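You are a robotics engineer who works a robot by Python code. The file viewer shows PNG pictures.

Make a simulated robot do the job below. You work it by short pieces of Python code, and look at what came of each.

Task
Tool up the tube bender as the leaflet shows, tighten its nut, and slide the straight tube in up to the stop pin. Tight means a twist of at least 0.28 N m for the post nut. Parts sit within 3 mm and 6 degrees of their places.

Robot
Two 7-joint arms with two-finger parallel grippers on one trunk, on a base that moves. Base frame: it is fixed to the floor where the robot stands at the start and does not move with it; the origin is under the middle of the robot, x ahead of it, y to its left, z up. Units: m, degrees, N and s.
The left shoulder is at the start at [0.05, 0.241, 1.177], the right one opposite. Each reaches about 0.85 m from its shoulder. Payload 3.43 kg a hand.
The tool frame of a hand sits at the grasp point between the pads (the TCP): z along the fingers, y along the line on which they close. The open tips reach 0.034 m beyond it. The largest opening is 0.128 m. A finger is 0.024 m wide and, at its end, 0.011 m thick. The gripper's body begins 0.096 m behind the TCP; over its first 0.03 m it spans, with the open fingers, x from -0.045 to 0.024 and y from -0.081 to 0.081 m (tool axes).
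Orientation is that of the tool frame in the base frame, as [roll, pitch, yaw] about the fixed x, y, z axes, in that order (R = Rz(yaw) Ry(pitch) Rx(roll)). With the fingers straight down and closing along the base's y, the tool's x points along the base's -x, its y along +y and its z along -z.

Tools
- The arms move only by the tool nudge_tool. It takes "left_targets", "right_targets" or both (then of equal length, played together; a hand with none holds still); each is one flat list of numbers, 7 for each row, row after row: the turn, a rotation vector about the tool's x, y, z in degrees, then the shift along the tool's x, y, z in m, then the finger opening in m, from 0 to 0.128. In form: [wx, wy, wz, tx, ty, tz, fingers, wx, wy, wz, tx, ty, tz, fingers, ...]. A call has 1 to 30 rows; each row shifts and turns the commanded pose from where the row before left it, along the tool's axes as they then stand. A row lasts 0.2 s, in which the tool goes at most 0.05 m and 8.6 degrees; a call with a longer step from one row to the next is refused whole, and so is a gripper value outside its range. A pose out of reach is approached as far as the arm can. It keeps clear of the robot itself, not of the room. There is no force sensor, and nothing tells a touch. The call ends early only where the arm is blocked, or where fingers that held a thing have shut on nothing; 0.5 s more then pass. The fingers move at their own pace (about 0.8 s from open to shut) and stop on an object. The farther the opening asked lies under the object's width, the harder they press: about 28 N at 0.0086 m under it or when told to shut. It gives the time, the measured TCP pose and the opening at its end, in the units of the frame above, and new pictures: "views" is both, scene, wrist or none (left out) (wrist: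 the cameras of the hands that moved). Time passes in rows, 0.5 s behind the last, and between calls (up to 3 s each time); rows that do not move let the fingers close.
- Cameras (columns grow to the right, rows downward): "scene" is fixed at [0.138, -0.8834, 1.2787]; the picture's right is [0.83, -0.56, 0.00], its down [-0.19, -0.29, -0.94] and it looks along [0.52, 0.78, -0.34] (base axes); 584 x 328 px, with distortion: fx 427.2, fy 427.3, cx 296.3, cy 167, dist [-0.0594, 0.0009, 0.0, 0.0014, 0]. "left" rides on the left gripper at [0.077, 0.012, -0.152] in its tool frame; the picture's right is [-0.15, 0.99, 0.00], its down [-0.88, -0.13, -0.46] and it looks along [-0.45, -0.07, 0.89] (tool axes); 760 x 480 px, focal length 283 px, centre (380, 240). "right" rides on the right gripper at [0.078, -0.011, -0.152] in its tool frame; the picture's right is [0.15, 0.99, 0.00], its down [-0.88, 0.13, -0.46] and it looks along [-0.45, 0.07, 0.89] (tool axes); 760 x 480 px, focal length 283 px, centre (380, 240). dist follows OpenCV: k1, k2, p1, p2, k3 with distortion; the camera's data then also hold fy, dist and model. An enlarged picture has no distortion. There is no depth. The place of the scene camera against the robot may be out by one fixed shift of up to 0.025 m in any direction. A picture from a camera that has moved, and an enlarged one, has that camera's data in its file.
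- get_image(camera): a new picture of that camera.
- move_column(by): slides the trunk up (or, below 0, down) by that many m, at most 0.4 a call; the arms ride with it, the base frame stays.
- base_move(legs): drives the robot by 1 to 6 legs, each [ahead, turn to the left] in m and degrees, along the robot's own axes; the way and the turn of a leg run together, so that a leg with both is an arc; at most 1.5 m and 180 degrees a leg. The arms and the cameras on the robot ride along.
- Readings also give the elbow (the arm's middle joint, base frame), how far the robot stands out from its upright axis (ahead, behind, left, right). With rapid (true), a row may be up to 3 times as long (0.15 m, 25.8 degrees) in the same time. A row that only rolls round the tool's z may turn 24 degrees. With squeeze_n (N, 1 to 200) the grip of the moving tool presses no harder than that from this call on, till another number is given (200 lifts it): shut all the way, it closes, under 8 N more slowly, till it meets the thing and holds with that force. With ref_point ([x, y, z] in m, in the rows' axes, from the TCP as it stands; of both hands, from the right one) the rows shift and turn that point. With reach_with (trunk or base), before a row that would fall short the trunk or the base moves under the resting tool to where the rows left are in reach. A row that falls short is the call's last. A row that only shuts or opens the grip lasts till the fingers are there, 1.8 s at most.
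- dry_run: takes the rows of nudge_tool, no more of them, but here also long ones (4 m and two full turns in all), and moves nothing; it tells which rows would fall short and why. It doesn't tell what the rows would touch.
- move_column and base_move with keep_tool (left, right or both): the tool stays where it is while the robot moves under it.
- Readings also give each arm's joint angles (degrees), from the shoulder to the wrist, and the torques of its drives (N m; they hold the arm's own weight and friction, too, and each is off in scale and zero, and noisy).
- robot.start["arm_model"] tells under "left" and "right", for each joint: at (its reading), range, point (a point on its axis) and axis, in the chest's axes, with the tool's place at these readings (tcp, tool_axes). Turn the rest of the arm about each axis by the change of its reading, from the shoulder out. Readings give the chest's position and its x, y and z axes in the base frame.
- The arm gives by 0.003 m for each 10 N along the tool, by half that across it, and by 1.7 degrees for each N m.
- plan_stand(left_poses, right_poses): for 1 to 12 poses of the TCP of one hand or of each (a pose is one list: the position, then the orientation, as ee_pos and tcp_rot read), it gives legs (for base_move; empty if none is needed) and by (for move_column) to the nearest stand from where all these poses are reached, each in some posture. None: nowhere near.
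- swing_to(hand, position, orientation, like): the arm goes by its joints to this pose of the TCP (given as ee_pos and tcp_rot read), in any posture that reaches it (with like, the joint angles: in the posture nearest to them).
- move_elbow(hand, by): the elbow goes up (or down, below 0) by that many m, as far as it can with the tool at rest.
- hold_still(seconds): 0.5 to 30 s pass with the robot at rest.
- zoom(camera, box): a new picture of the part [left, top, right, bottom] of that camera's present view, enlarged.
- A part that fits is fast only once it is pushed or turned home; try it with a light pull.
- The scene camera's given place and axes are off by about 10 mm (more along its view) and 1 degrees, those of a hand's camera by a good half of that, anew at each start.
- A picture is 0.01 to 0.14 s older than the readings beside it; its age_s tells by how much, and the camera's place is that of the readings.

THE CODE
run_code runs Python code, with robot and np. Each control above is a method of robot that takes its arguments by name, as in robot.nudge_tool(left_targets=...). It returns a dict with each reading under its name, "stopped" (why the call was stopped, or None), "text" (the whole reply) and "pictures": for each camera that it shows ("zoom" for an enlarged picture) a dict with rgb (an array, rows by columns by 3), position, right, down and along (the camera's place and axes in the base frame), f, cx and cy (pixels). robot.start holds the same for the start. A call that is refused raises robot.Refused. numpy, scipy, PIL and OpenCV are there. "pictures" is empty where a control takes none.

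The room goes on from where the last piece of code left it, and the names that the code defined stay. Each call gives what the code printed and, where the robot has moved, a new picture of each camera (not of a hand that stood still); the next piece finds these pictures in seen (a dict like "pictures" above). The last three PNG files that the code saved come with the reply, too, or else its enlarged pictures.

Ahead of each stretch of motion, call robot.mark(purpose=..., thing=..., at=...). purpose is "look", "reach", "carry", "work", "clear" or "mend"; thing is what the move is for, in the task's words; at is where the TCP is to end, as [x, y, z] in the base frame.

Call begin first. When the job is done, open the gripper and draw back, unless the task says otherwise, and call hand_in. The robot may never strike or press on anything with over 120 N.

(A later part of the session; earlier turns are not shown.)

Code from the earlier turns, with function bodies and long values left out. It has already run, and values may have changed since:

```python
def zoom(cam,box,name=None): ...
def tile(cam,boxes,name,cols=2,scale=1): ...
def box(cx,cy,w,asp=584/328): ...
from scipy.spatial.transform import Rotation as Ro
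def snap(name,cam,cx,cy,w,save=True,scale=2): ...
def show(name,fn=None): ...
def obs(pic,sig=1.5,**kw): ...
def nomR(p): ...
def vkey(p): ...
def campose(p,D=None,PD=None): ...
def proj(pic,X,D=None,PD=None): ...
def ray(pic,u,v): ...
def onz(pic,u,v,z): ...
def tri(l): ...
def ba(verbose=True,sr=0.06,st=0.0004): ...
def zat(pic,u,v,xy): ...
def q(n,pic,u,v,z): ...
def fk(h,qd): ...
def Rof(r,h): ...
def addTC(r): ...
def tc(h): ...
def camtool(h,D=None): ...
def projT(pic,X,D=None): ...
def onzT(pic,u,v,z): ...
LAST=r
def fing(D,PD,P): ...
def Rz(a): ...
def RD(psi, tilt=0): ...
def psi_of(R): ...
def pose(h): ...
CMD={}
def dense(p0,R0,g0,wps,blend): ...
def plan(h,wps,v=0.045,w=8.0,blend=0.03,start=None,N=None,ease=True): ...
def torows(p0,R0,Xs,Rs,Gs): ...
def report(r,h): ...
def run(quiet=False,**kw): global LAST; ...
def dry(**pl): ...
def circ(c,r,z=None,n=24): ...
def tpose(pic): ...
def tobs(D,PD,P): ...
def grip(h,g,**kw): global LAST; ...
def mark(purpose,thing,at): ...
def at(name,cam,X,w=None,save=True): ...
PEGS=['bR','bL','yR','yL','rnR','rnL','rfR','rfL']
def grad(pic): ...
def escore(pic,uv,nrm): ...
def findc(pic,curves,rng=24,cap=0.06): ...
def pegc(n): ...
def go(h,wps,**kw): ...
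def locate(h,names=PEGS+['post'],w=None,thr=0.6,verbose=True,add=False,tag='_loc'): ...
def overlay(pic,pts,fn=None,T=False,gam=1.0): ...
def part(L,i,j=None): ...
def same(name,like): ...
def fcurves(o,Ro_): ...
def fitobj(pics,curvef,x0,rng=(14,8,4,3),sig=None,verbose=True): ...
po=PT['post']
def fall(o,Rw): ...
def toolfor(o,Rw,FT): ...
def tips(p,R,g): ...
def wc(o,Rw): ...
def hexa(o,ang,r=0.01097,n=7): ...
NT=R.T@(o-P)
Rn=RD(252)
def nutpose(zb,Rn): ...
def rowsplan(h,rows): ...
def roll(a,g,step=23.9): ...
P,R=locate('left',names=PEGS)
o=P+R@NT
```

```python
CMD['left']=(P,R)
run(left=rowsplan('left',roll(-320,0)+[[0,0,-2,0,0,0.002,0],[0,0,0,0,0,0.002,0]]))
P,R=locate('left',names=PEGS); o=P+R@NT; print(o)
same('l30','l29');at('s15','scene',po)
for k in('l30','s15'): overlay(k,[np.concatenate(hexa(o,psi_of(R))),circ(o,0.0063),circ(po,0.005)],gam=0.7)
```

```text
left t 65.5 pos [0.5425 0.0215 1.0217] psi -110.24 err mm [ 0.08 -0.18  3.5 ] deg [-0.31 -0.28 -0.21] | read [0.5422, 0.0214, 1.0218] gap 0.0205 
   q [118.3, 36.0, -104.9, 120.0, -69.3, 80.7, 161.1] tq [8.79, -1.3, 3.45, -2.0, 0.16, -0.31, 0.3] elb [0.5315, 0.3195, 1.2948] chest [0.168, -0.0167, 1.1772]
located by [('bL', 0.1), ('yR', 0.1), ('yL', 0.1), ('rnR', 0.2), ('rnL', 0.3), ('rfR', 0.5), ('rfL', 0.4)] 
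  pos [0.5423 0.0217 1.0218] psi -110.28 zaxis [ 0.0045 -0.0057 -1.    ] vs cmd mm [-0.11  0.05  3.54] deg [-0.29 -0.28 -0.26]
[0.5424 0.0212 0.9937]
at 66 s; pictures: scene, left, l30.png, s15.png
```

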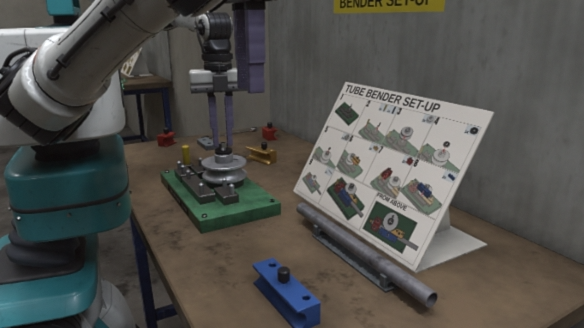

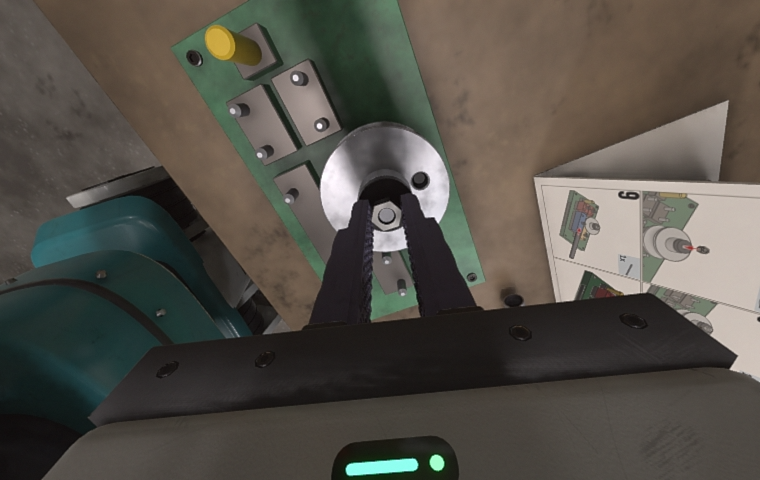

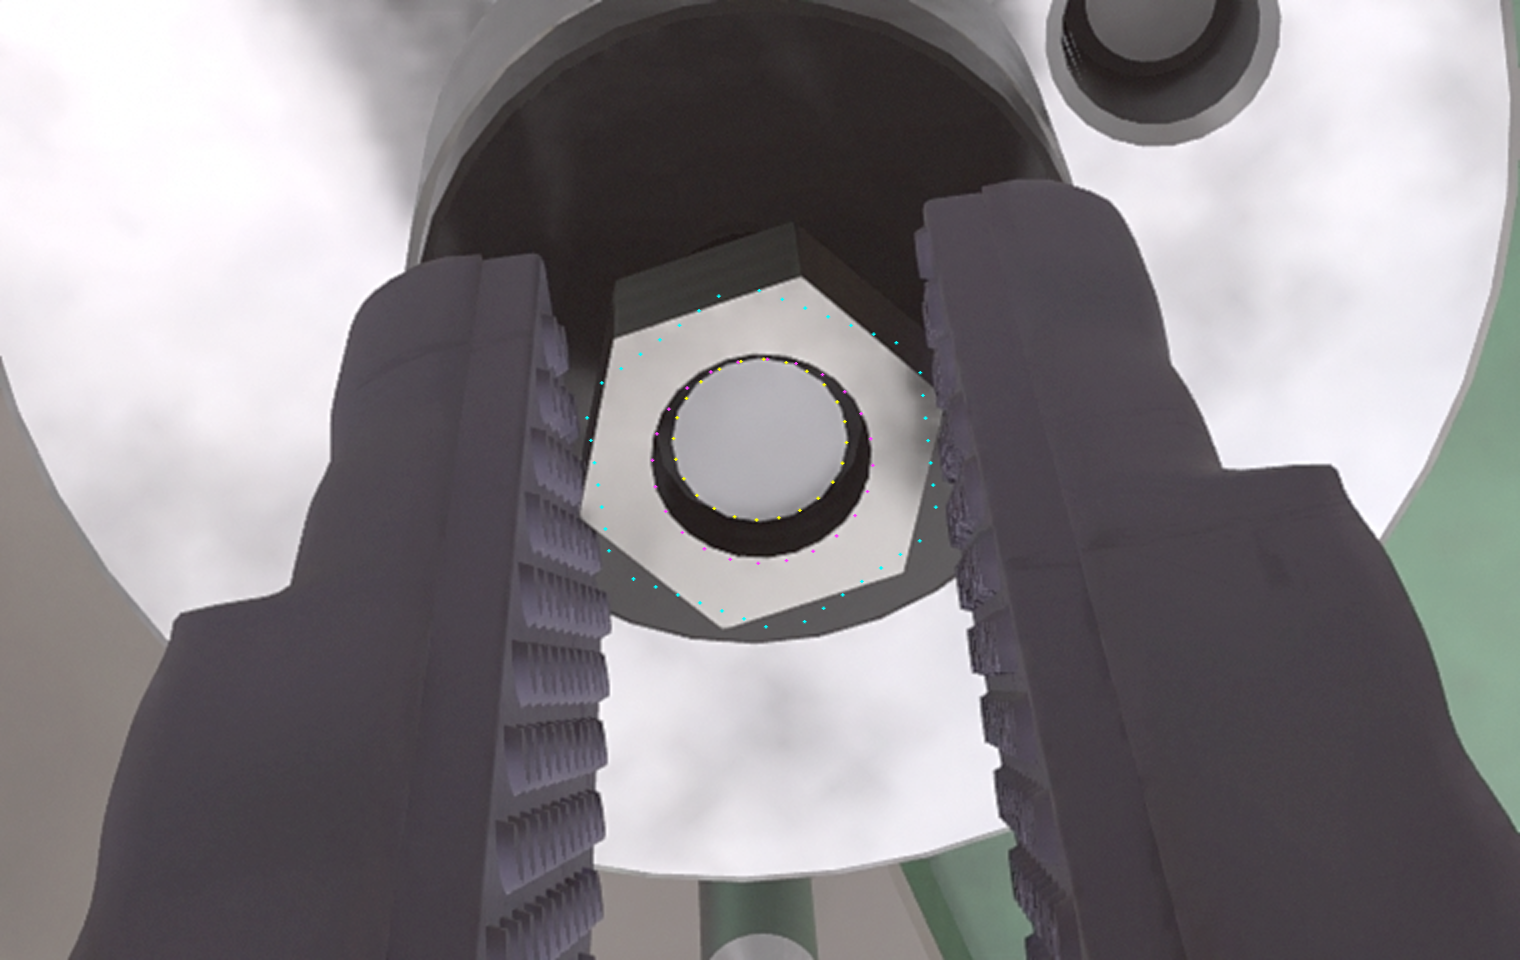

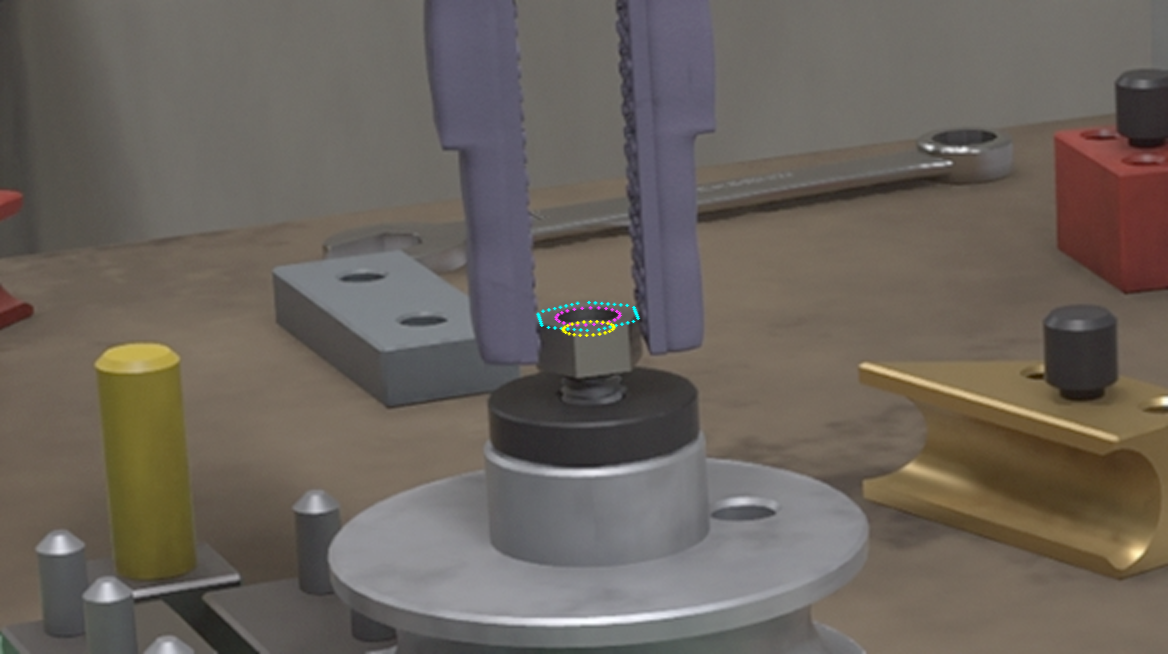

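```python
run(left=rowsplan('left',[[0,0,6,0,0,-0.0015,0]]+roll(318,0,22)))
P,R=locate('left',names=PEGS); o=P+R@NT; print(o)
same('l30','l29');at('s15','scene',po)
for k in('l30','s15'): overlay(k,[np.concatenate(hexa(o,psi_of(R))),circ(o,0.0063),circ(po,0.005)],gam=0.7)
```

```text
left t 69.2 pos [0.5423 0.0214 1.0203] psi -73.87 err mm [-0.04 -0.26  0.61] deg [-0.11  0.26  0.16] | read [0.5432, 0.0216, 1.019] gap 0.0204 
   q [96.0, 36.8, -81.0, 119.7, -79.3, 98.3, -157.7] tq [11.38, 0.01, 5.4, -1.55, 0.18, 0.25, -0.06] elb [0.5566, 0.3173, 1.2103] chest [0.1683, -0.0168, 1.1776]
located by [('bR', 0.4), ('bL', 0.2), ('rnR', 0.4), ('rnL', 0.1), ('rfR', 0.4), ('rfL', 0.3)] 
  pos [0.5427 0.0215 1.02  ] psi -73.82 zaxis [-0.0044 -0.0017 -1.    ] vs cmd mm [ 0.3  -0.16  0.25] deg [-0.07  0.23  0.21]
[0.5427 0.0212 0.992 ]
at 69 s; pictures: scene, left, l30.png, s15.png
```

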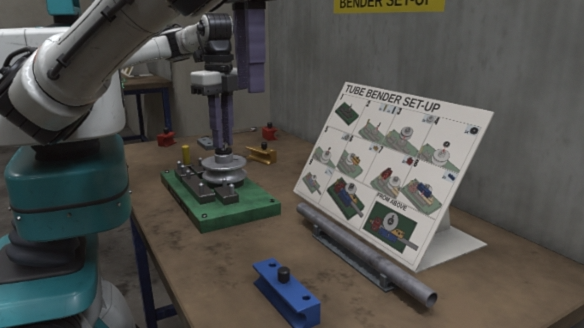

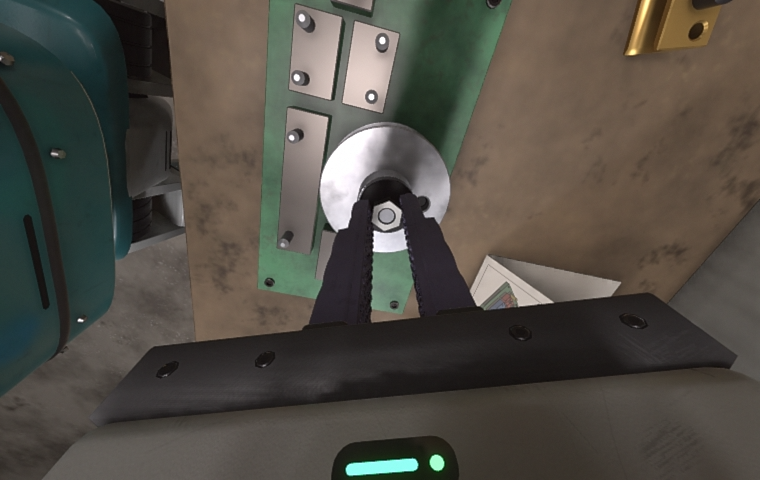

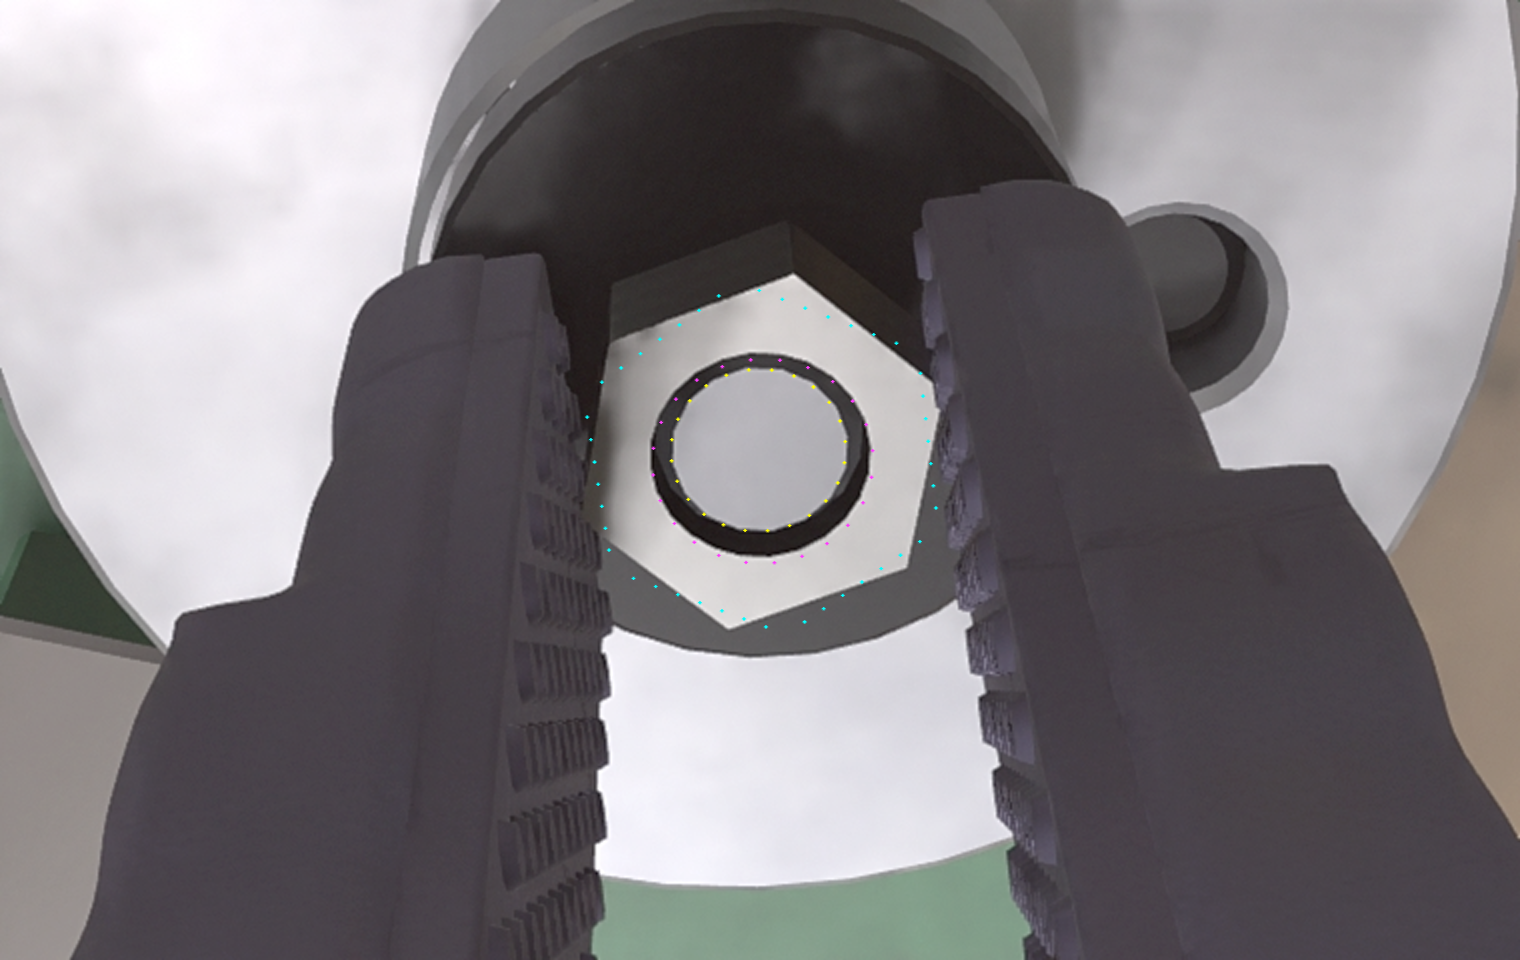

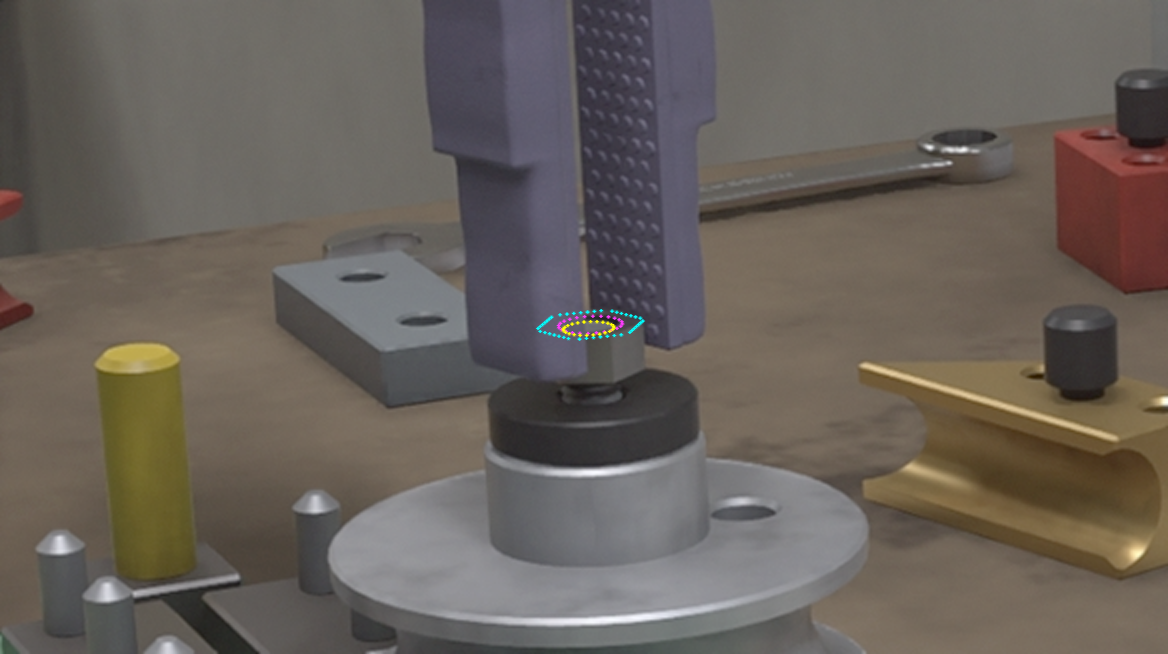

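```python
def nutfit(pic,z0):
    best=(-1,)
    for z in z0+np.arange(-0.002,0.00201,0.0002):
        for a in np.arange(0,60,1.0):
            U=[];Nn=[]
            for X in hexa([po[0],po[1],z],a):
                u=proj(pic,X); t=u[-1]-u[0]; U.append(u); Nn.append(np.tile(np.array([t[1],-t[0]])/np.linalg.norm(t),(len(u),1)))
            e=escore(pic,np.concatenate(U),np.concatenate(Nn)); s_=(e/(e+0.06)).mean()
            if s_>best[0]: best=(s_,z,a)
    x=fitobj([pic],lambda x,pic:hexa([po[0]+x[2],po[1]+x[3],x[0]],x[1]),np.array([best[1],best[2],0,0]),rng=(5,3),sig=np.array([0.01,10,0.00005,0.00005]),verbose=False)
    print('nut z %.4f angle %.1f score %.2f'%(x[0],x[1]%60,best[0])); return x[0],x[1]%60
nz,na=nutfit('l30',0.992)
CMD['left']=(P,R); ps=psi_of(R); tgt=na+60*np.floor((245-na)/60); print(ps,tgt)
def fixrow(h,rows,z,g,psi=None):
    p,R=rowsplan(h,rows)['end'] if rows else CMD[h]; Rn=RD(psi_of(R) if psi is None else psi)
    return list(torows(p,R,[np.array([po[0],po[1],z])],[Rn],[g])['rows'][0])
def windback(ps,tgt,z):
    rows=[[0,0,0,0,0,0,0.031]]+roll(-(tgt-ps-6),0.031); rows.append(fixrow('left',rows,z,0.031,tgt))
    run(left=rowsplan('left',rows))
windback(ps,tgt,nz+0.0265)
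P,R=locate('left',names=PEGS); same('l30','l29'); nz,na=nutfit('l30',nz)
overlay('l30',[np.concatenate(hexa([po[0],po[1],nz],na))],gam=0.7);
```

```text
nut z 0.9933 angle 29.2 score 0.88
-73.8191738884994 209.20101743814126
left t 72.6 pos [0.5419 0.0218 1.0189] psi -150.85 err mm [-0.54  0.31 -0.85] deg [-0.24 -0.13 -0.05] | read [0.5421, 0.0218, 1.0205] gap 0.0312 
   q [114.0, 36.6, -100.7, 120.0, -71.6, 83.8, 121.8] tq [11.21, -0.84, 5.03, -1.99, 0.06, 0.05, 0.01] elb [0.5378, 0.3236, 1.2803] chest [0.1684, -0.0168, 1.1776]
located by [('bR', 0.4), ('yR', 0.5), ('rnR', 0.1), ('rnL', 0.3), ('rfR', 0.2), ('rfL', 0.4)] 
  pos [0.5423 0.0216 1.0193] psi -150.90 zaxis [ 0.0024 -0.0048 -1.    ] vs cmd mm [-0.12  0.07 -0.47] deg [-0.27 -0.14 -0.1 ]
nut z 0.9932 angle 28.9 score 0.89
at 73 s; pictures: scene, left, l30.png
```

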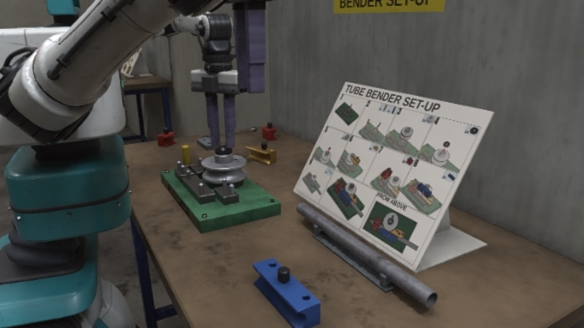

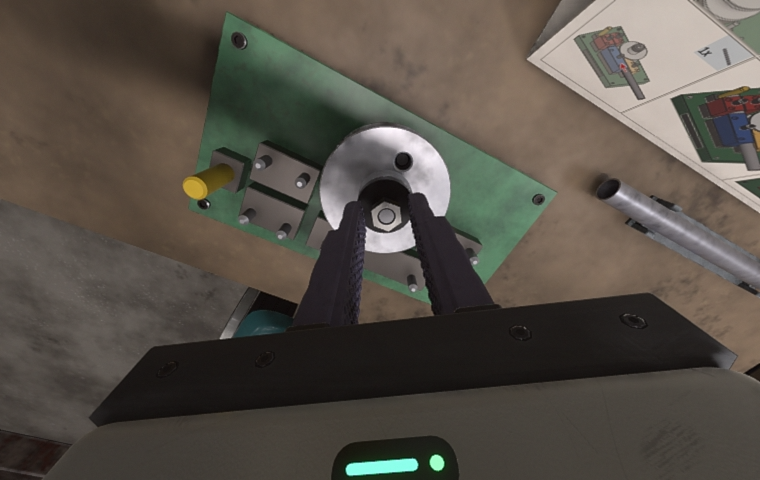

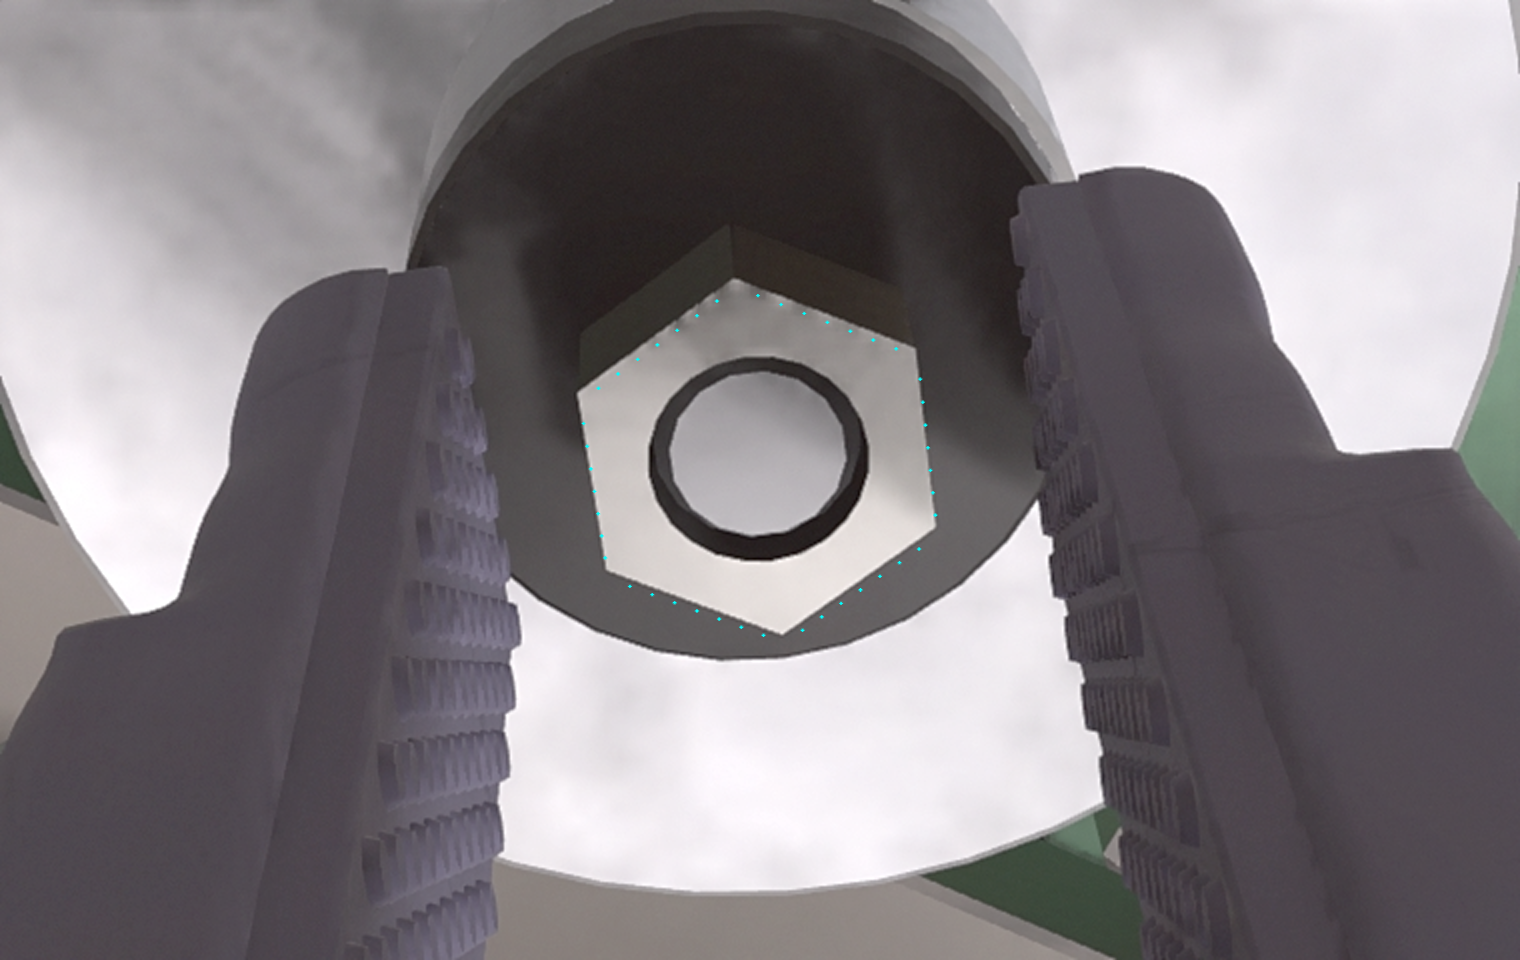

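```python
def nutfit(pic,z0):
    best=(-1,)
    for z in z0+np.arange(-0.002,0.00201,0.0002):
        for a in np.arange(0,60,1.0):
            U=[];Nn=[]
            for X in hexa([po[0],po[1],z],a):
                u=proj(pic,X); t=u[-1]-u[0]; U.append(u); Nn.append(np.tile(np.array([t[1],-t[0]])/np.linalg.norm(t),(len(u),1)))
            e=escore(pic,np.concatenate(U),np.concatenate(Nn)); s_=(e/(e+0.06)).mean()
            if s_>best[0]: best=(s_,z,a)
    x=fitobj([pic],lambda x,pic:hexa([po[0],po[1],x[0]],x[1]),np.array([best[1],best[2]]),rng=(5,3),verbose=False)
    print('nut z %.4f angle %.1f score %.2f'%(x[0],x[1]%60,best[0])); return x[0],x[1]%60
def nutlook():
    global P,R,nz,na
    P,R=locate('left',names=PEGS,verbose=False); same('l30','l29'); nz,na=nutfit('l30',nz); print('  hand',P,'psi %.1f'%psi_of(R),'lag %.1f'%((na-psi_of(R)+30)%60-30))
def stroke(a,step=23.9,adv=True):
    grip('left',0.0)
    run(left=rowsplan('left',[[0,0,6,0,0,0.00175*a/360*0.6*adv,0]]+roll(a-12,0,step)+[[0,0,6,0,0,0.00175*a/360*0.4*adv,0]]))
nutlook(); CMD['left']=(P,R)
stroke(209+78); nz-=0.0014; nutlook(); CMD['left']=(P,R)
ps=psi_of(R); tgt=na+60*np.floor((250-na)/60); windback(ps,tgt,nz+0.0265)
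stroke(tgt+78); nz-=0.0014; nutlook(); CMD['left']=(P,R)
at('s15','scene',po)
for k in('l30','s15'): overlay(k,[np.concatenate(hexa([po[0],po[1],nz],na))],gam=0.7)
```

```text
nut z 0.9921 angle 28.8 score 0.89
  hand [0.5423 0.0216 1.0193] psi -150.9 lag -0.3
left t 73.3 pos [0.5418 0.022  1.019 ] psi -150.82 err mm [-0.53  0.37 -0.39] deg [0.07 0.02 0.08] | read [0.542, 0.0219, 1.0205] gap 0.0184 
   q [114.0, 36.6, -100.7, 120.0, -71.5, 83.8, 121.8] tq [11.05, -0.88, 5.23, -2.32, 0.0, 0.09, -0.02] elb [0.5378, 0.3236, 1.2803] chest [0.1684, -0.0168, 1.1776]
left t 76.5 pos [0.5425 0.0227 1.0179] psi -78.30 err mm [ 0.16  1.12 -0.01] deg [ 0.11  0.16 -0.39] | read [0.5424, 0.022, 1.018] gap 0.0184 
   q [94.8, 36.7, -80.0, 119.9, -80.1, 98.9, -161.9] tq [11.19, 0.38, 5.53, -1.21, 0.02, 0.14, -0.06] elb [0.5593, 0.3193, 1.204] chest [0.1684, -0.0168, 1.1775]
nut z 0.9906 angle 42.5 score 0.77
  hand [0.5425 0.0215 1.0181] psi -78.2 lag 0.7
left t 80.4 pos [0.5426 0.0216 1.0177] psi -136.90 err mm [0.1  0.08 0.56] deg [-0.03 -0.14  0.59] | read [0.5408, 0.0223, 1.0176] gap 0.0313 
   q [114.6, 36.3, -101.7, 120.1, -71.4, 83.2, 135.7] tq [11.26, -0.02, 5.21, -2.1, -0.07, 0.02, 0.01] elb [0.5366, 0.3233, 1.2815] chest [0.1685, -0.0169, 1.1772]
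left t 81.0 pos [0.5413 0.0218 1.0166] psi -137.37 err mm [-1.19  0.29 -0.5 ] deg [ 0.01 -0.17  0.12] | read [0.541, 0.0221, 1.0176] gap 0.0183 
   q [114.5, 36.3, -101.6, 120.1, -71.5, 83.2, 135.3] tq [10.6, -0.91, 5.12, -2.48, 0.07, 0.21, -0.06] elb [0.5366, 0.3233, 1.2815] chest [0.1685, -0.0168, 1.1772]
left t 84.4 pos [0.5433 0.0214 1.0145] psi -77.87 err mm [ 0.84 -0.14 -1.16] deg [-0.27 -0.1   0.13] | read [0.5429, 0.0212, 1.016] gap 0.0183 
   q [94.5, 36.8, -80.2, 120.2, -80.7, 98.7, -161.3] tq [11.17, -0.73, 4.5, -0.93, -0.04, 0.17, 0.05] elb [0.5534, 0.3208, 1.2041] chest [0.1682, -0.0168, 1.1779]
nut z 0.9890 angle 42.6 score 0.77
  hand [0.5425 0.0216 1.0154] psi -77.8 lag 0.4
at 84 s; pictures: scene, left, l30.png, s15.png
```

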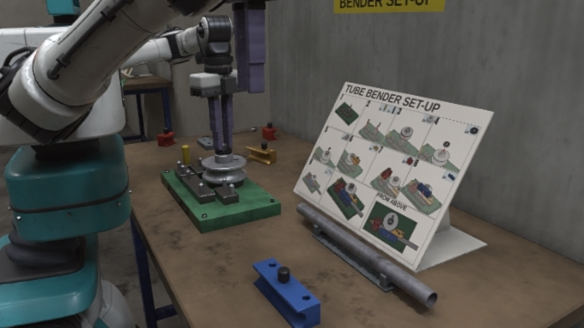

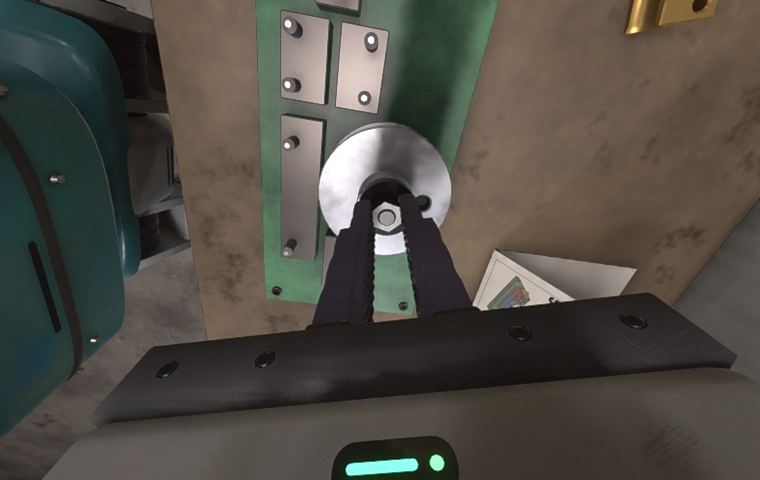

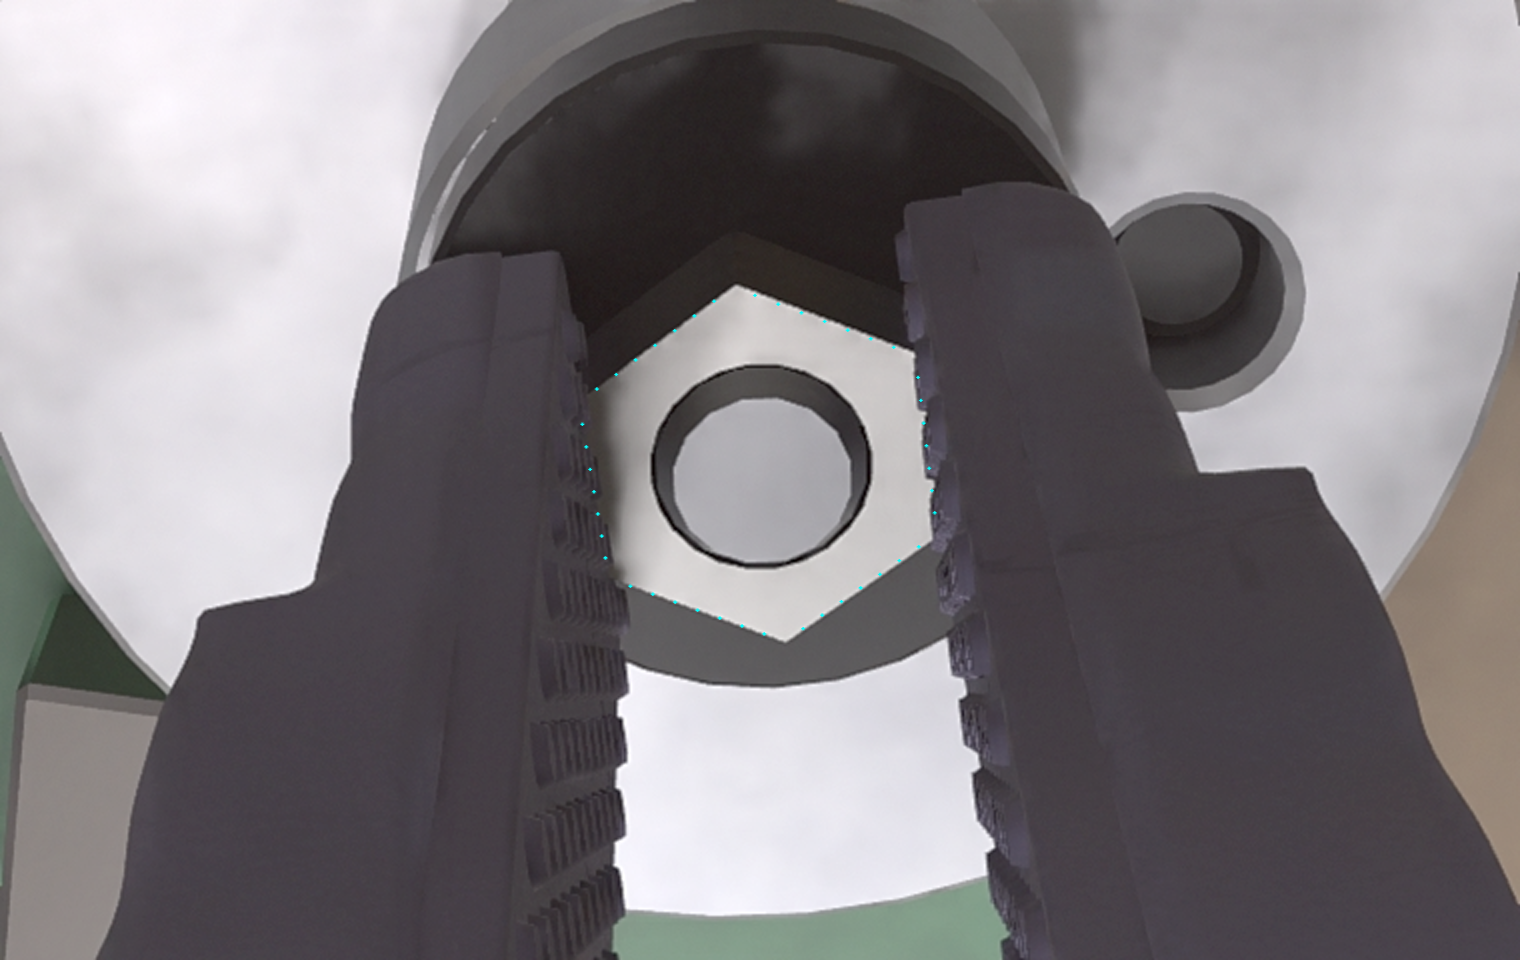

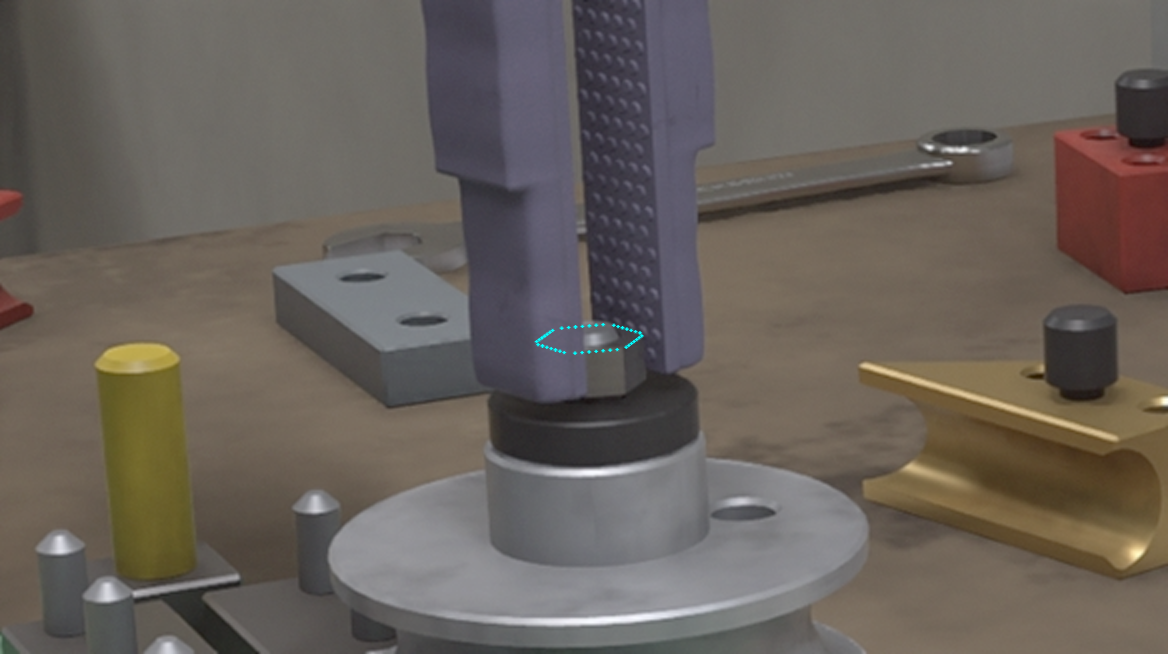

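```python
ps=psi_of(R); tgt=na+60*np.floor((250-na)/60); windback(ps,tgt,nz+0.0265)
stroke(tgt+78); nz-=0.0014; nutlook(); CMD['left']=(P,R)
if abs(LAST['left_joint torques'][6])<0.15 and LAST['left_finger_gap']<0.019:
    ps=psi_of(R); tgt=na+60*np.floor((250-na)/60); windback(ps,tgt,nz+0.0262)
    stroke(180); nz-=0.0009; nutlook(); CMD['left']=(P,R)
at('s15','scene',po)
for k in('l30','s15'): overlay(k,[np.concatenate(hexa([po[0],po[1],nz],na))],gam=0.7)
```

```text
left t 88.2 pos [0.5428 0.0222 1.0153] psi -137.30 err mm [ 0.31  0.62 -0.2 ] deg [ 0.09 -0.11  0.13] | read [0.543, 0.0211, 1.0157] gap 0.0313 
   q [113.9, 36.3, -101.3, 120.0, -71.9, 83.5, 135.5] tq [11.45, -0.28, 5.15, -2.22, 0.05, 0.08, -0.03] elb [0.5369, 0.3225, 1.2765] chest [0.1675, -0.0176, 1.1758]
left t 88.9 pos [0.5428 0.0222 1.0153] psi -137.29 err mm [ 0.34  0.7  -0.21] deg [ 0.08 -0.12  0.14] | read [0.543, 0.0212, 1.0158] gap 0.018 
   q [113.9, 36.3, -101.2, 120.0, -71.9, 83.5, 135.5] tq [11.02, -0.36, 5.24, -2.22, 0.06, 0.05, -0.05] elb [0.5369, 0.3225, 1.2765] chest [0.1675, -0.0174, 1.1758]
left t 92.3 pos [0.5414 0.0209 1.0134] psi -77.98 err mm [-1.08 -0.62 -0.67] deg [ 0.08 -0.    0.02] | read [0.542, 0.0214, 1.0144] gap 0.0182 
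   q [95.0, 36.6, -81.1, 120.0, -80.4, 98.4, -161.5] tq [11.23, -0.1, 5.44, -1.36, -0.09, 0.28, -0.04] elb [0.5583, 0.3194, 1.2014] chest [0.1674, -0.0172, 1.1776]
nut z 0.9878 angle 42.2 score 0.78
  hand [0.5424 0.0216 1.014 ] psi -77.9 lag 0.2
left t 96.1 pos [0.5429 0.021  1.0129] psi -137.70 err mm [ 0.42 -0.53 -1.07] deg [-0.03  0.    0.06] | read [0.5421, 0.0213, 1.014] gap 0.0314 
   q [113.2, 36.4, -100.9, 120.1, -72.4, 83.6, 135.3] tq [11.62, -0.69, 5.01, -1.9, -0.06, 0.2, 0.01] elb [0.5403, 0.3227, 1.2745] chest [0.1675, -0.0171, 1.1775]
left t 96.8 pos [0.5427 0.021  1.0129] psi -137.68 err mm [ 0.28 -0.56 -1.12] deg [ 0.   -0.02  0.07] | read [0.542, 0.0212, 1.014] gap 0.0184 
   q [113.2, 36.4, -100.9, 120.1, -72.4, 83.7, 135.4] tq [11.27, -0.47, 5.19, -1.91, -0.1, 0.06, 0.02] elb [0.5403, 0.3227, 1.2745] chest [0.1674, -0.0172, 1.1775]
left t 99.2 pos [0.5429 0.0206 1.0129] psi 42.21 err mm [ 0.42 -0.93 -0.24] deg [-0.12  0.12 -0.03] | read [0.5432, 0.0217, 1.0119] gap 0.0181 
   q [100.9, 37.3, -87.8, 120.1, -78.0, 93.1, -42.4] tq [11.87, -0.49, 5.44, -1.44, -0.01, 0.17, 0.0] elb [0.5531, 0.3238, 1.2283] chest [0.1674, -0.0172, 1.178]
nut z 0.9870 angle 41.4 score 0.73
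  hand [0.5427 0.0216 1.0127] psi 42.2 lag -0.8
at 99 s; pictures: scene, left, l30.png, s15.png
```

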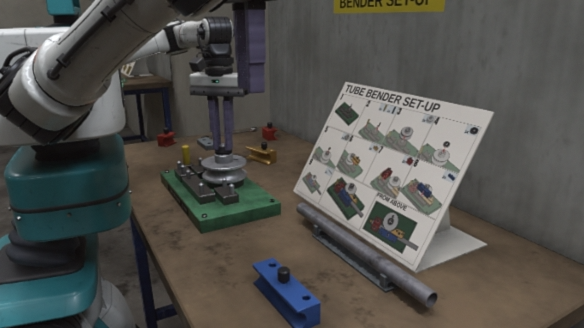

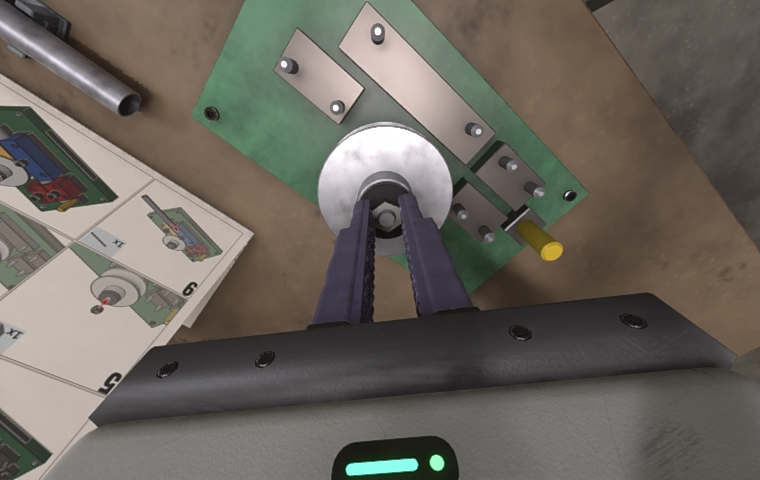

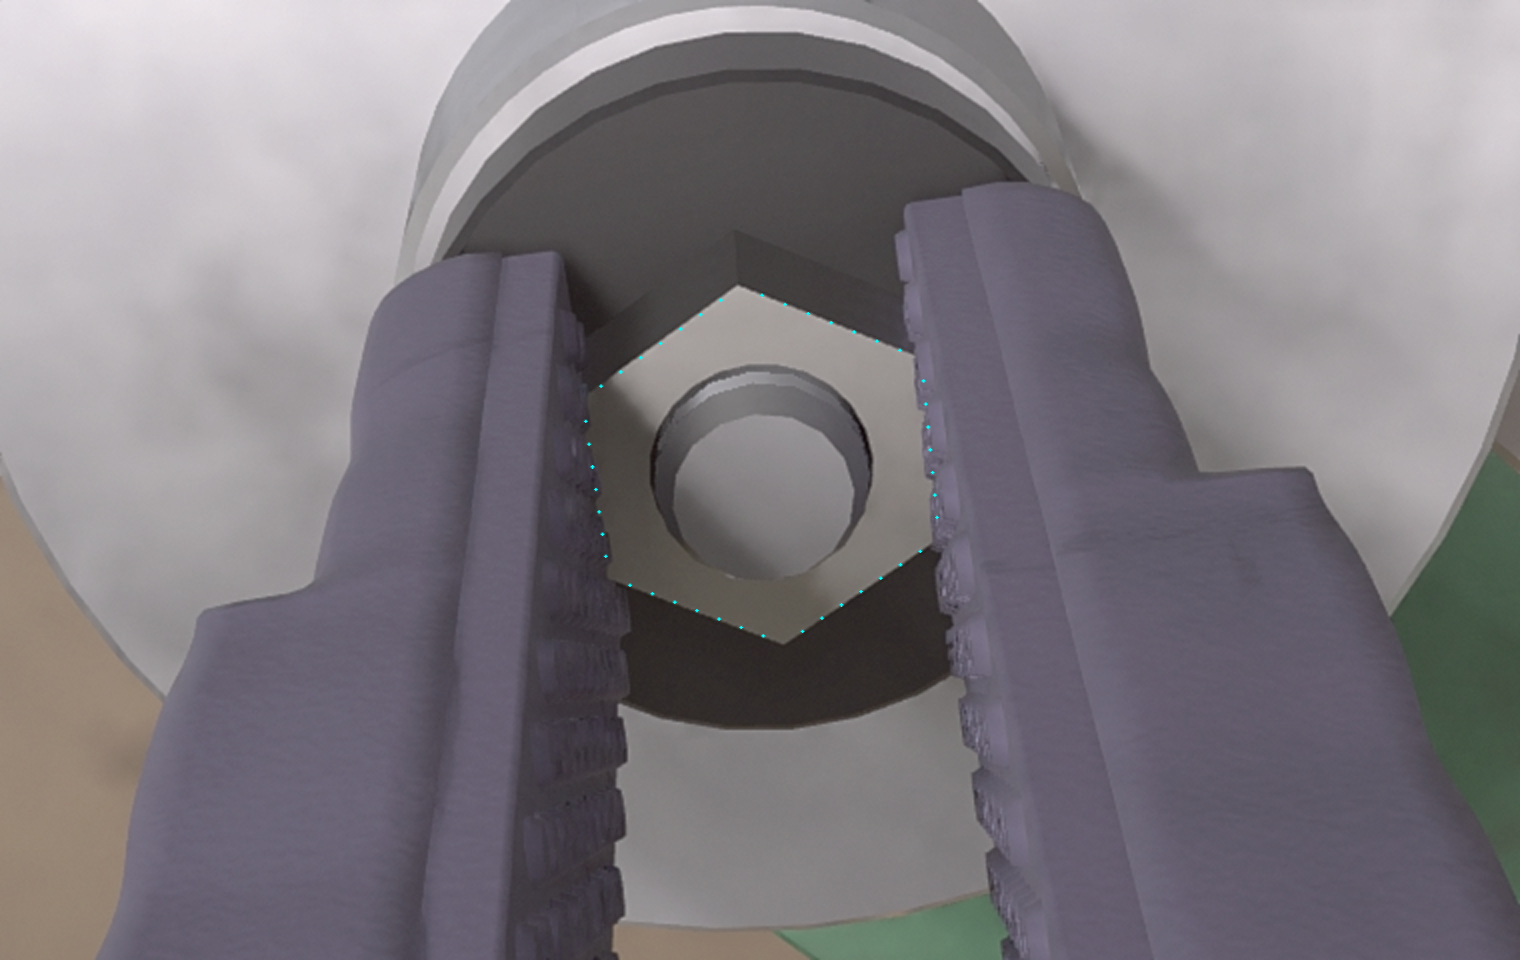

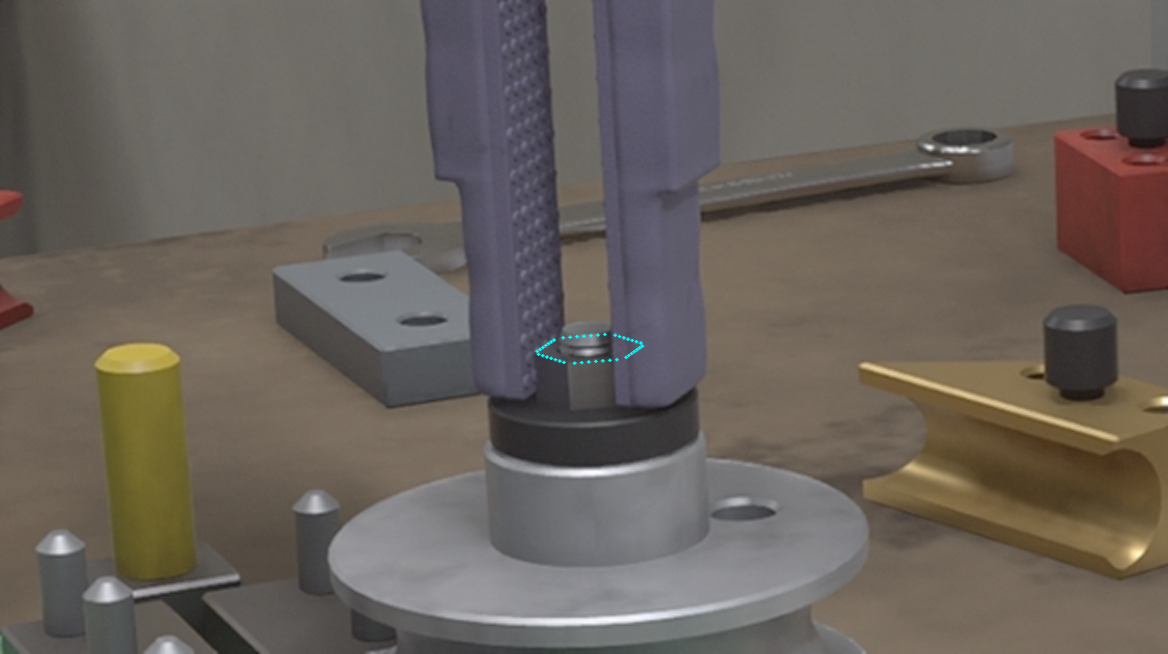

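```python
def creep(total,step):
    done=0
    while done<total-0.1:
        r=run(left=rowsplan('left',roll(step,0)),quiet=True); done+=step
        print(done,'psi',round(psi_of(CMD['left'][1]),1),'tq7',r['left_joint torques'][6],'gap',r['left_finger_gap'])
        if abs(r['left_joint torques'][6])>0.15 or r['left_finger_gap']>0.019: return True
    return False
hit=creep(120,20); nutlook()
overlay('l30',[np.concatenate(hexa([po[0],po[1],nz],na))],gam=0.7);
```

```text
20 psi 22.2 tq7 -0.06 gap 0.0181
40 psi 2.2 tq7 -0.12 gap 0.0181
60 psi -17.8 tq7 -0.34 gap 0.0183
nut z 0.9867 angle 43.9 score 0.71
  hand [0.5427 0.0214 1.0126] psi -17.3 lag 1.2
at 101 s; pictures: scene, left, l30.png
```

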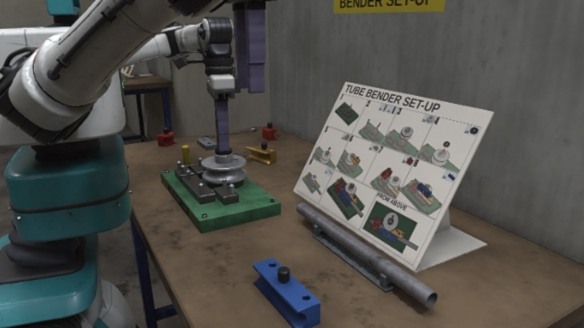

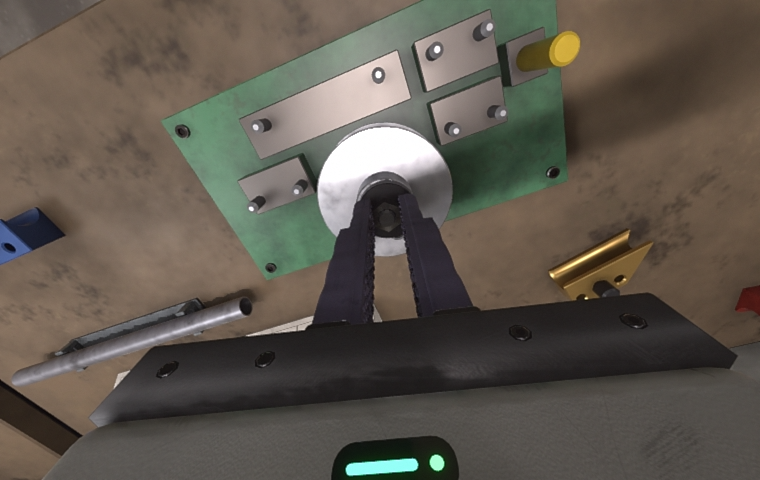

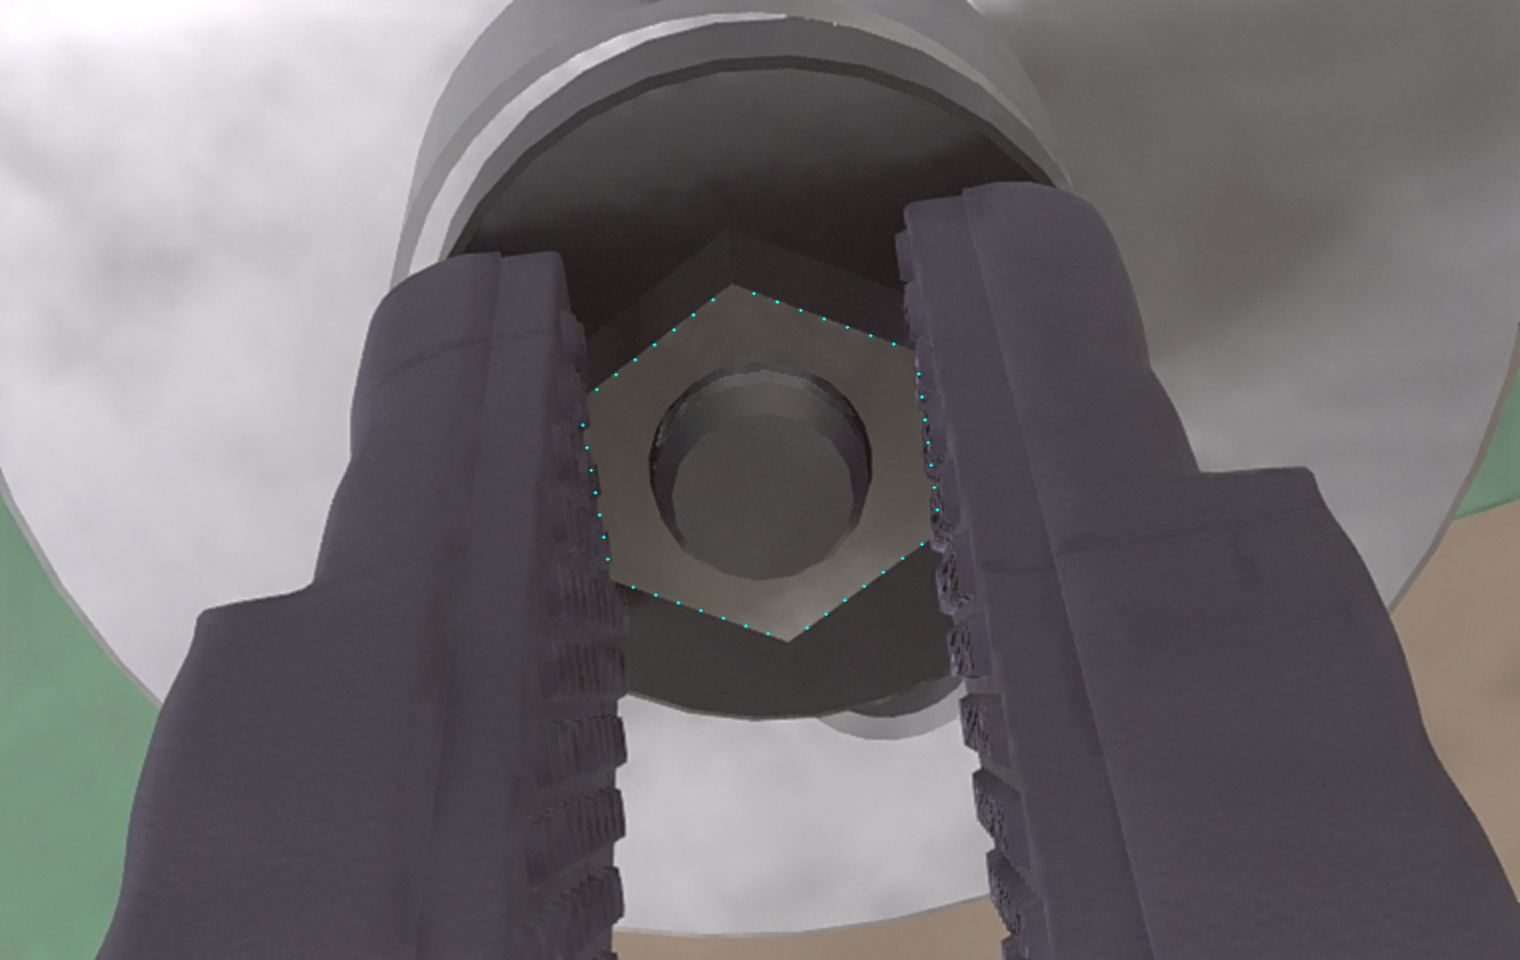

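```python
for i in range(5):
    r=run(left=rowsplan('left',roll(7,0)),quiet=True)
    print('psi',round(psi_of(CMD['left'][1]),1),'tq7',r['left_joint torques'][6],'gap',r['left_finger_gap']); nutlook()
    if abs(r['left_joint torques'][6])>0.55 or r['left_finger_gap']>0.0192: break
overlay('l30',[np.concatenate(hexa([po[0],po[1],nz],na))],gam=0.7);
```

```text
psi -24.8 tq7 -0.52 gap 0.0184
nut z 0.9869 angle 38.6 score 0.75
  hand [0.5431 0.0213 1.0125] psi -23.6 lag 2.3
psi -31.8 tq7 -0.42 gap 0.019
nut z 0.9866 angle 35.9 score 0.74
  hand [0.543  0.0215 1.0127] psi -31.2 lag 7.0
psi -38.8 tq7 -0.38 gap 0.02
nut z 0.9869 angle 35.8 score 0.83
  hand [0.5427 0.0212 1.013 ] psi -37.9 lag 13.7
at 102 s; pictures: scene, left, l30.png
```

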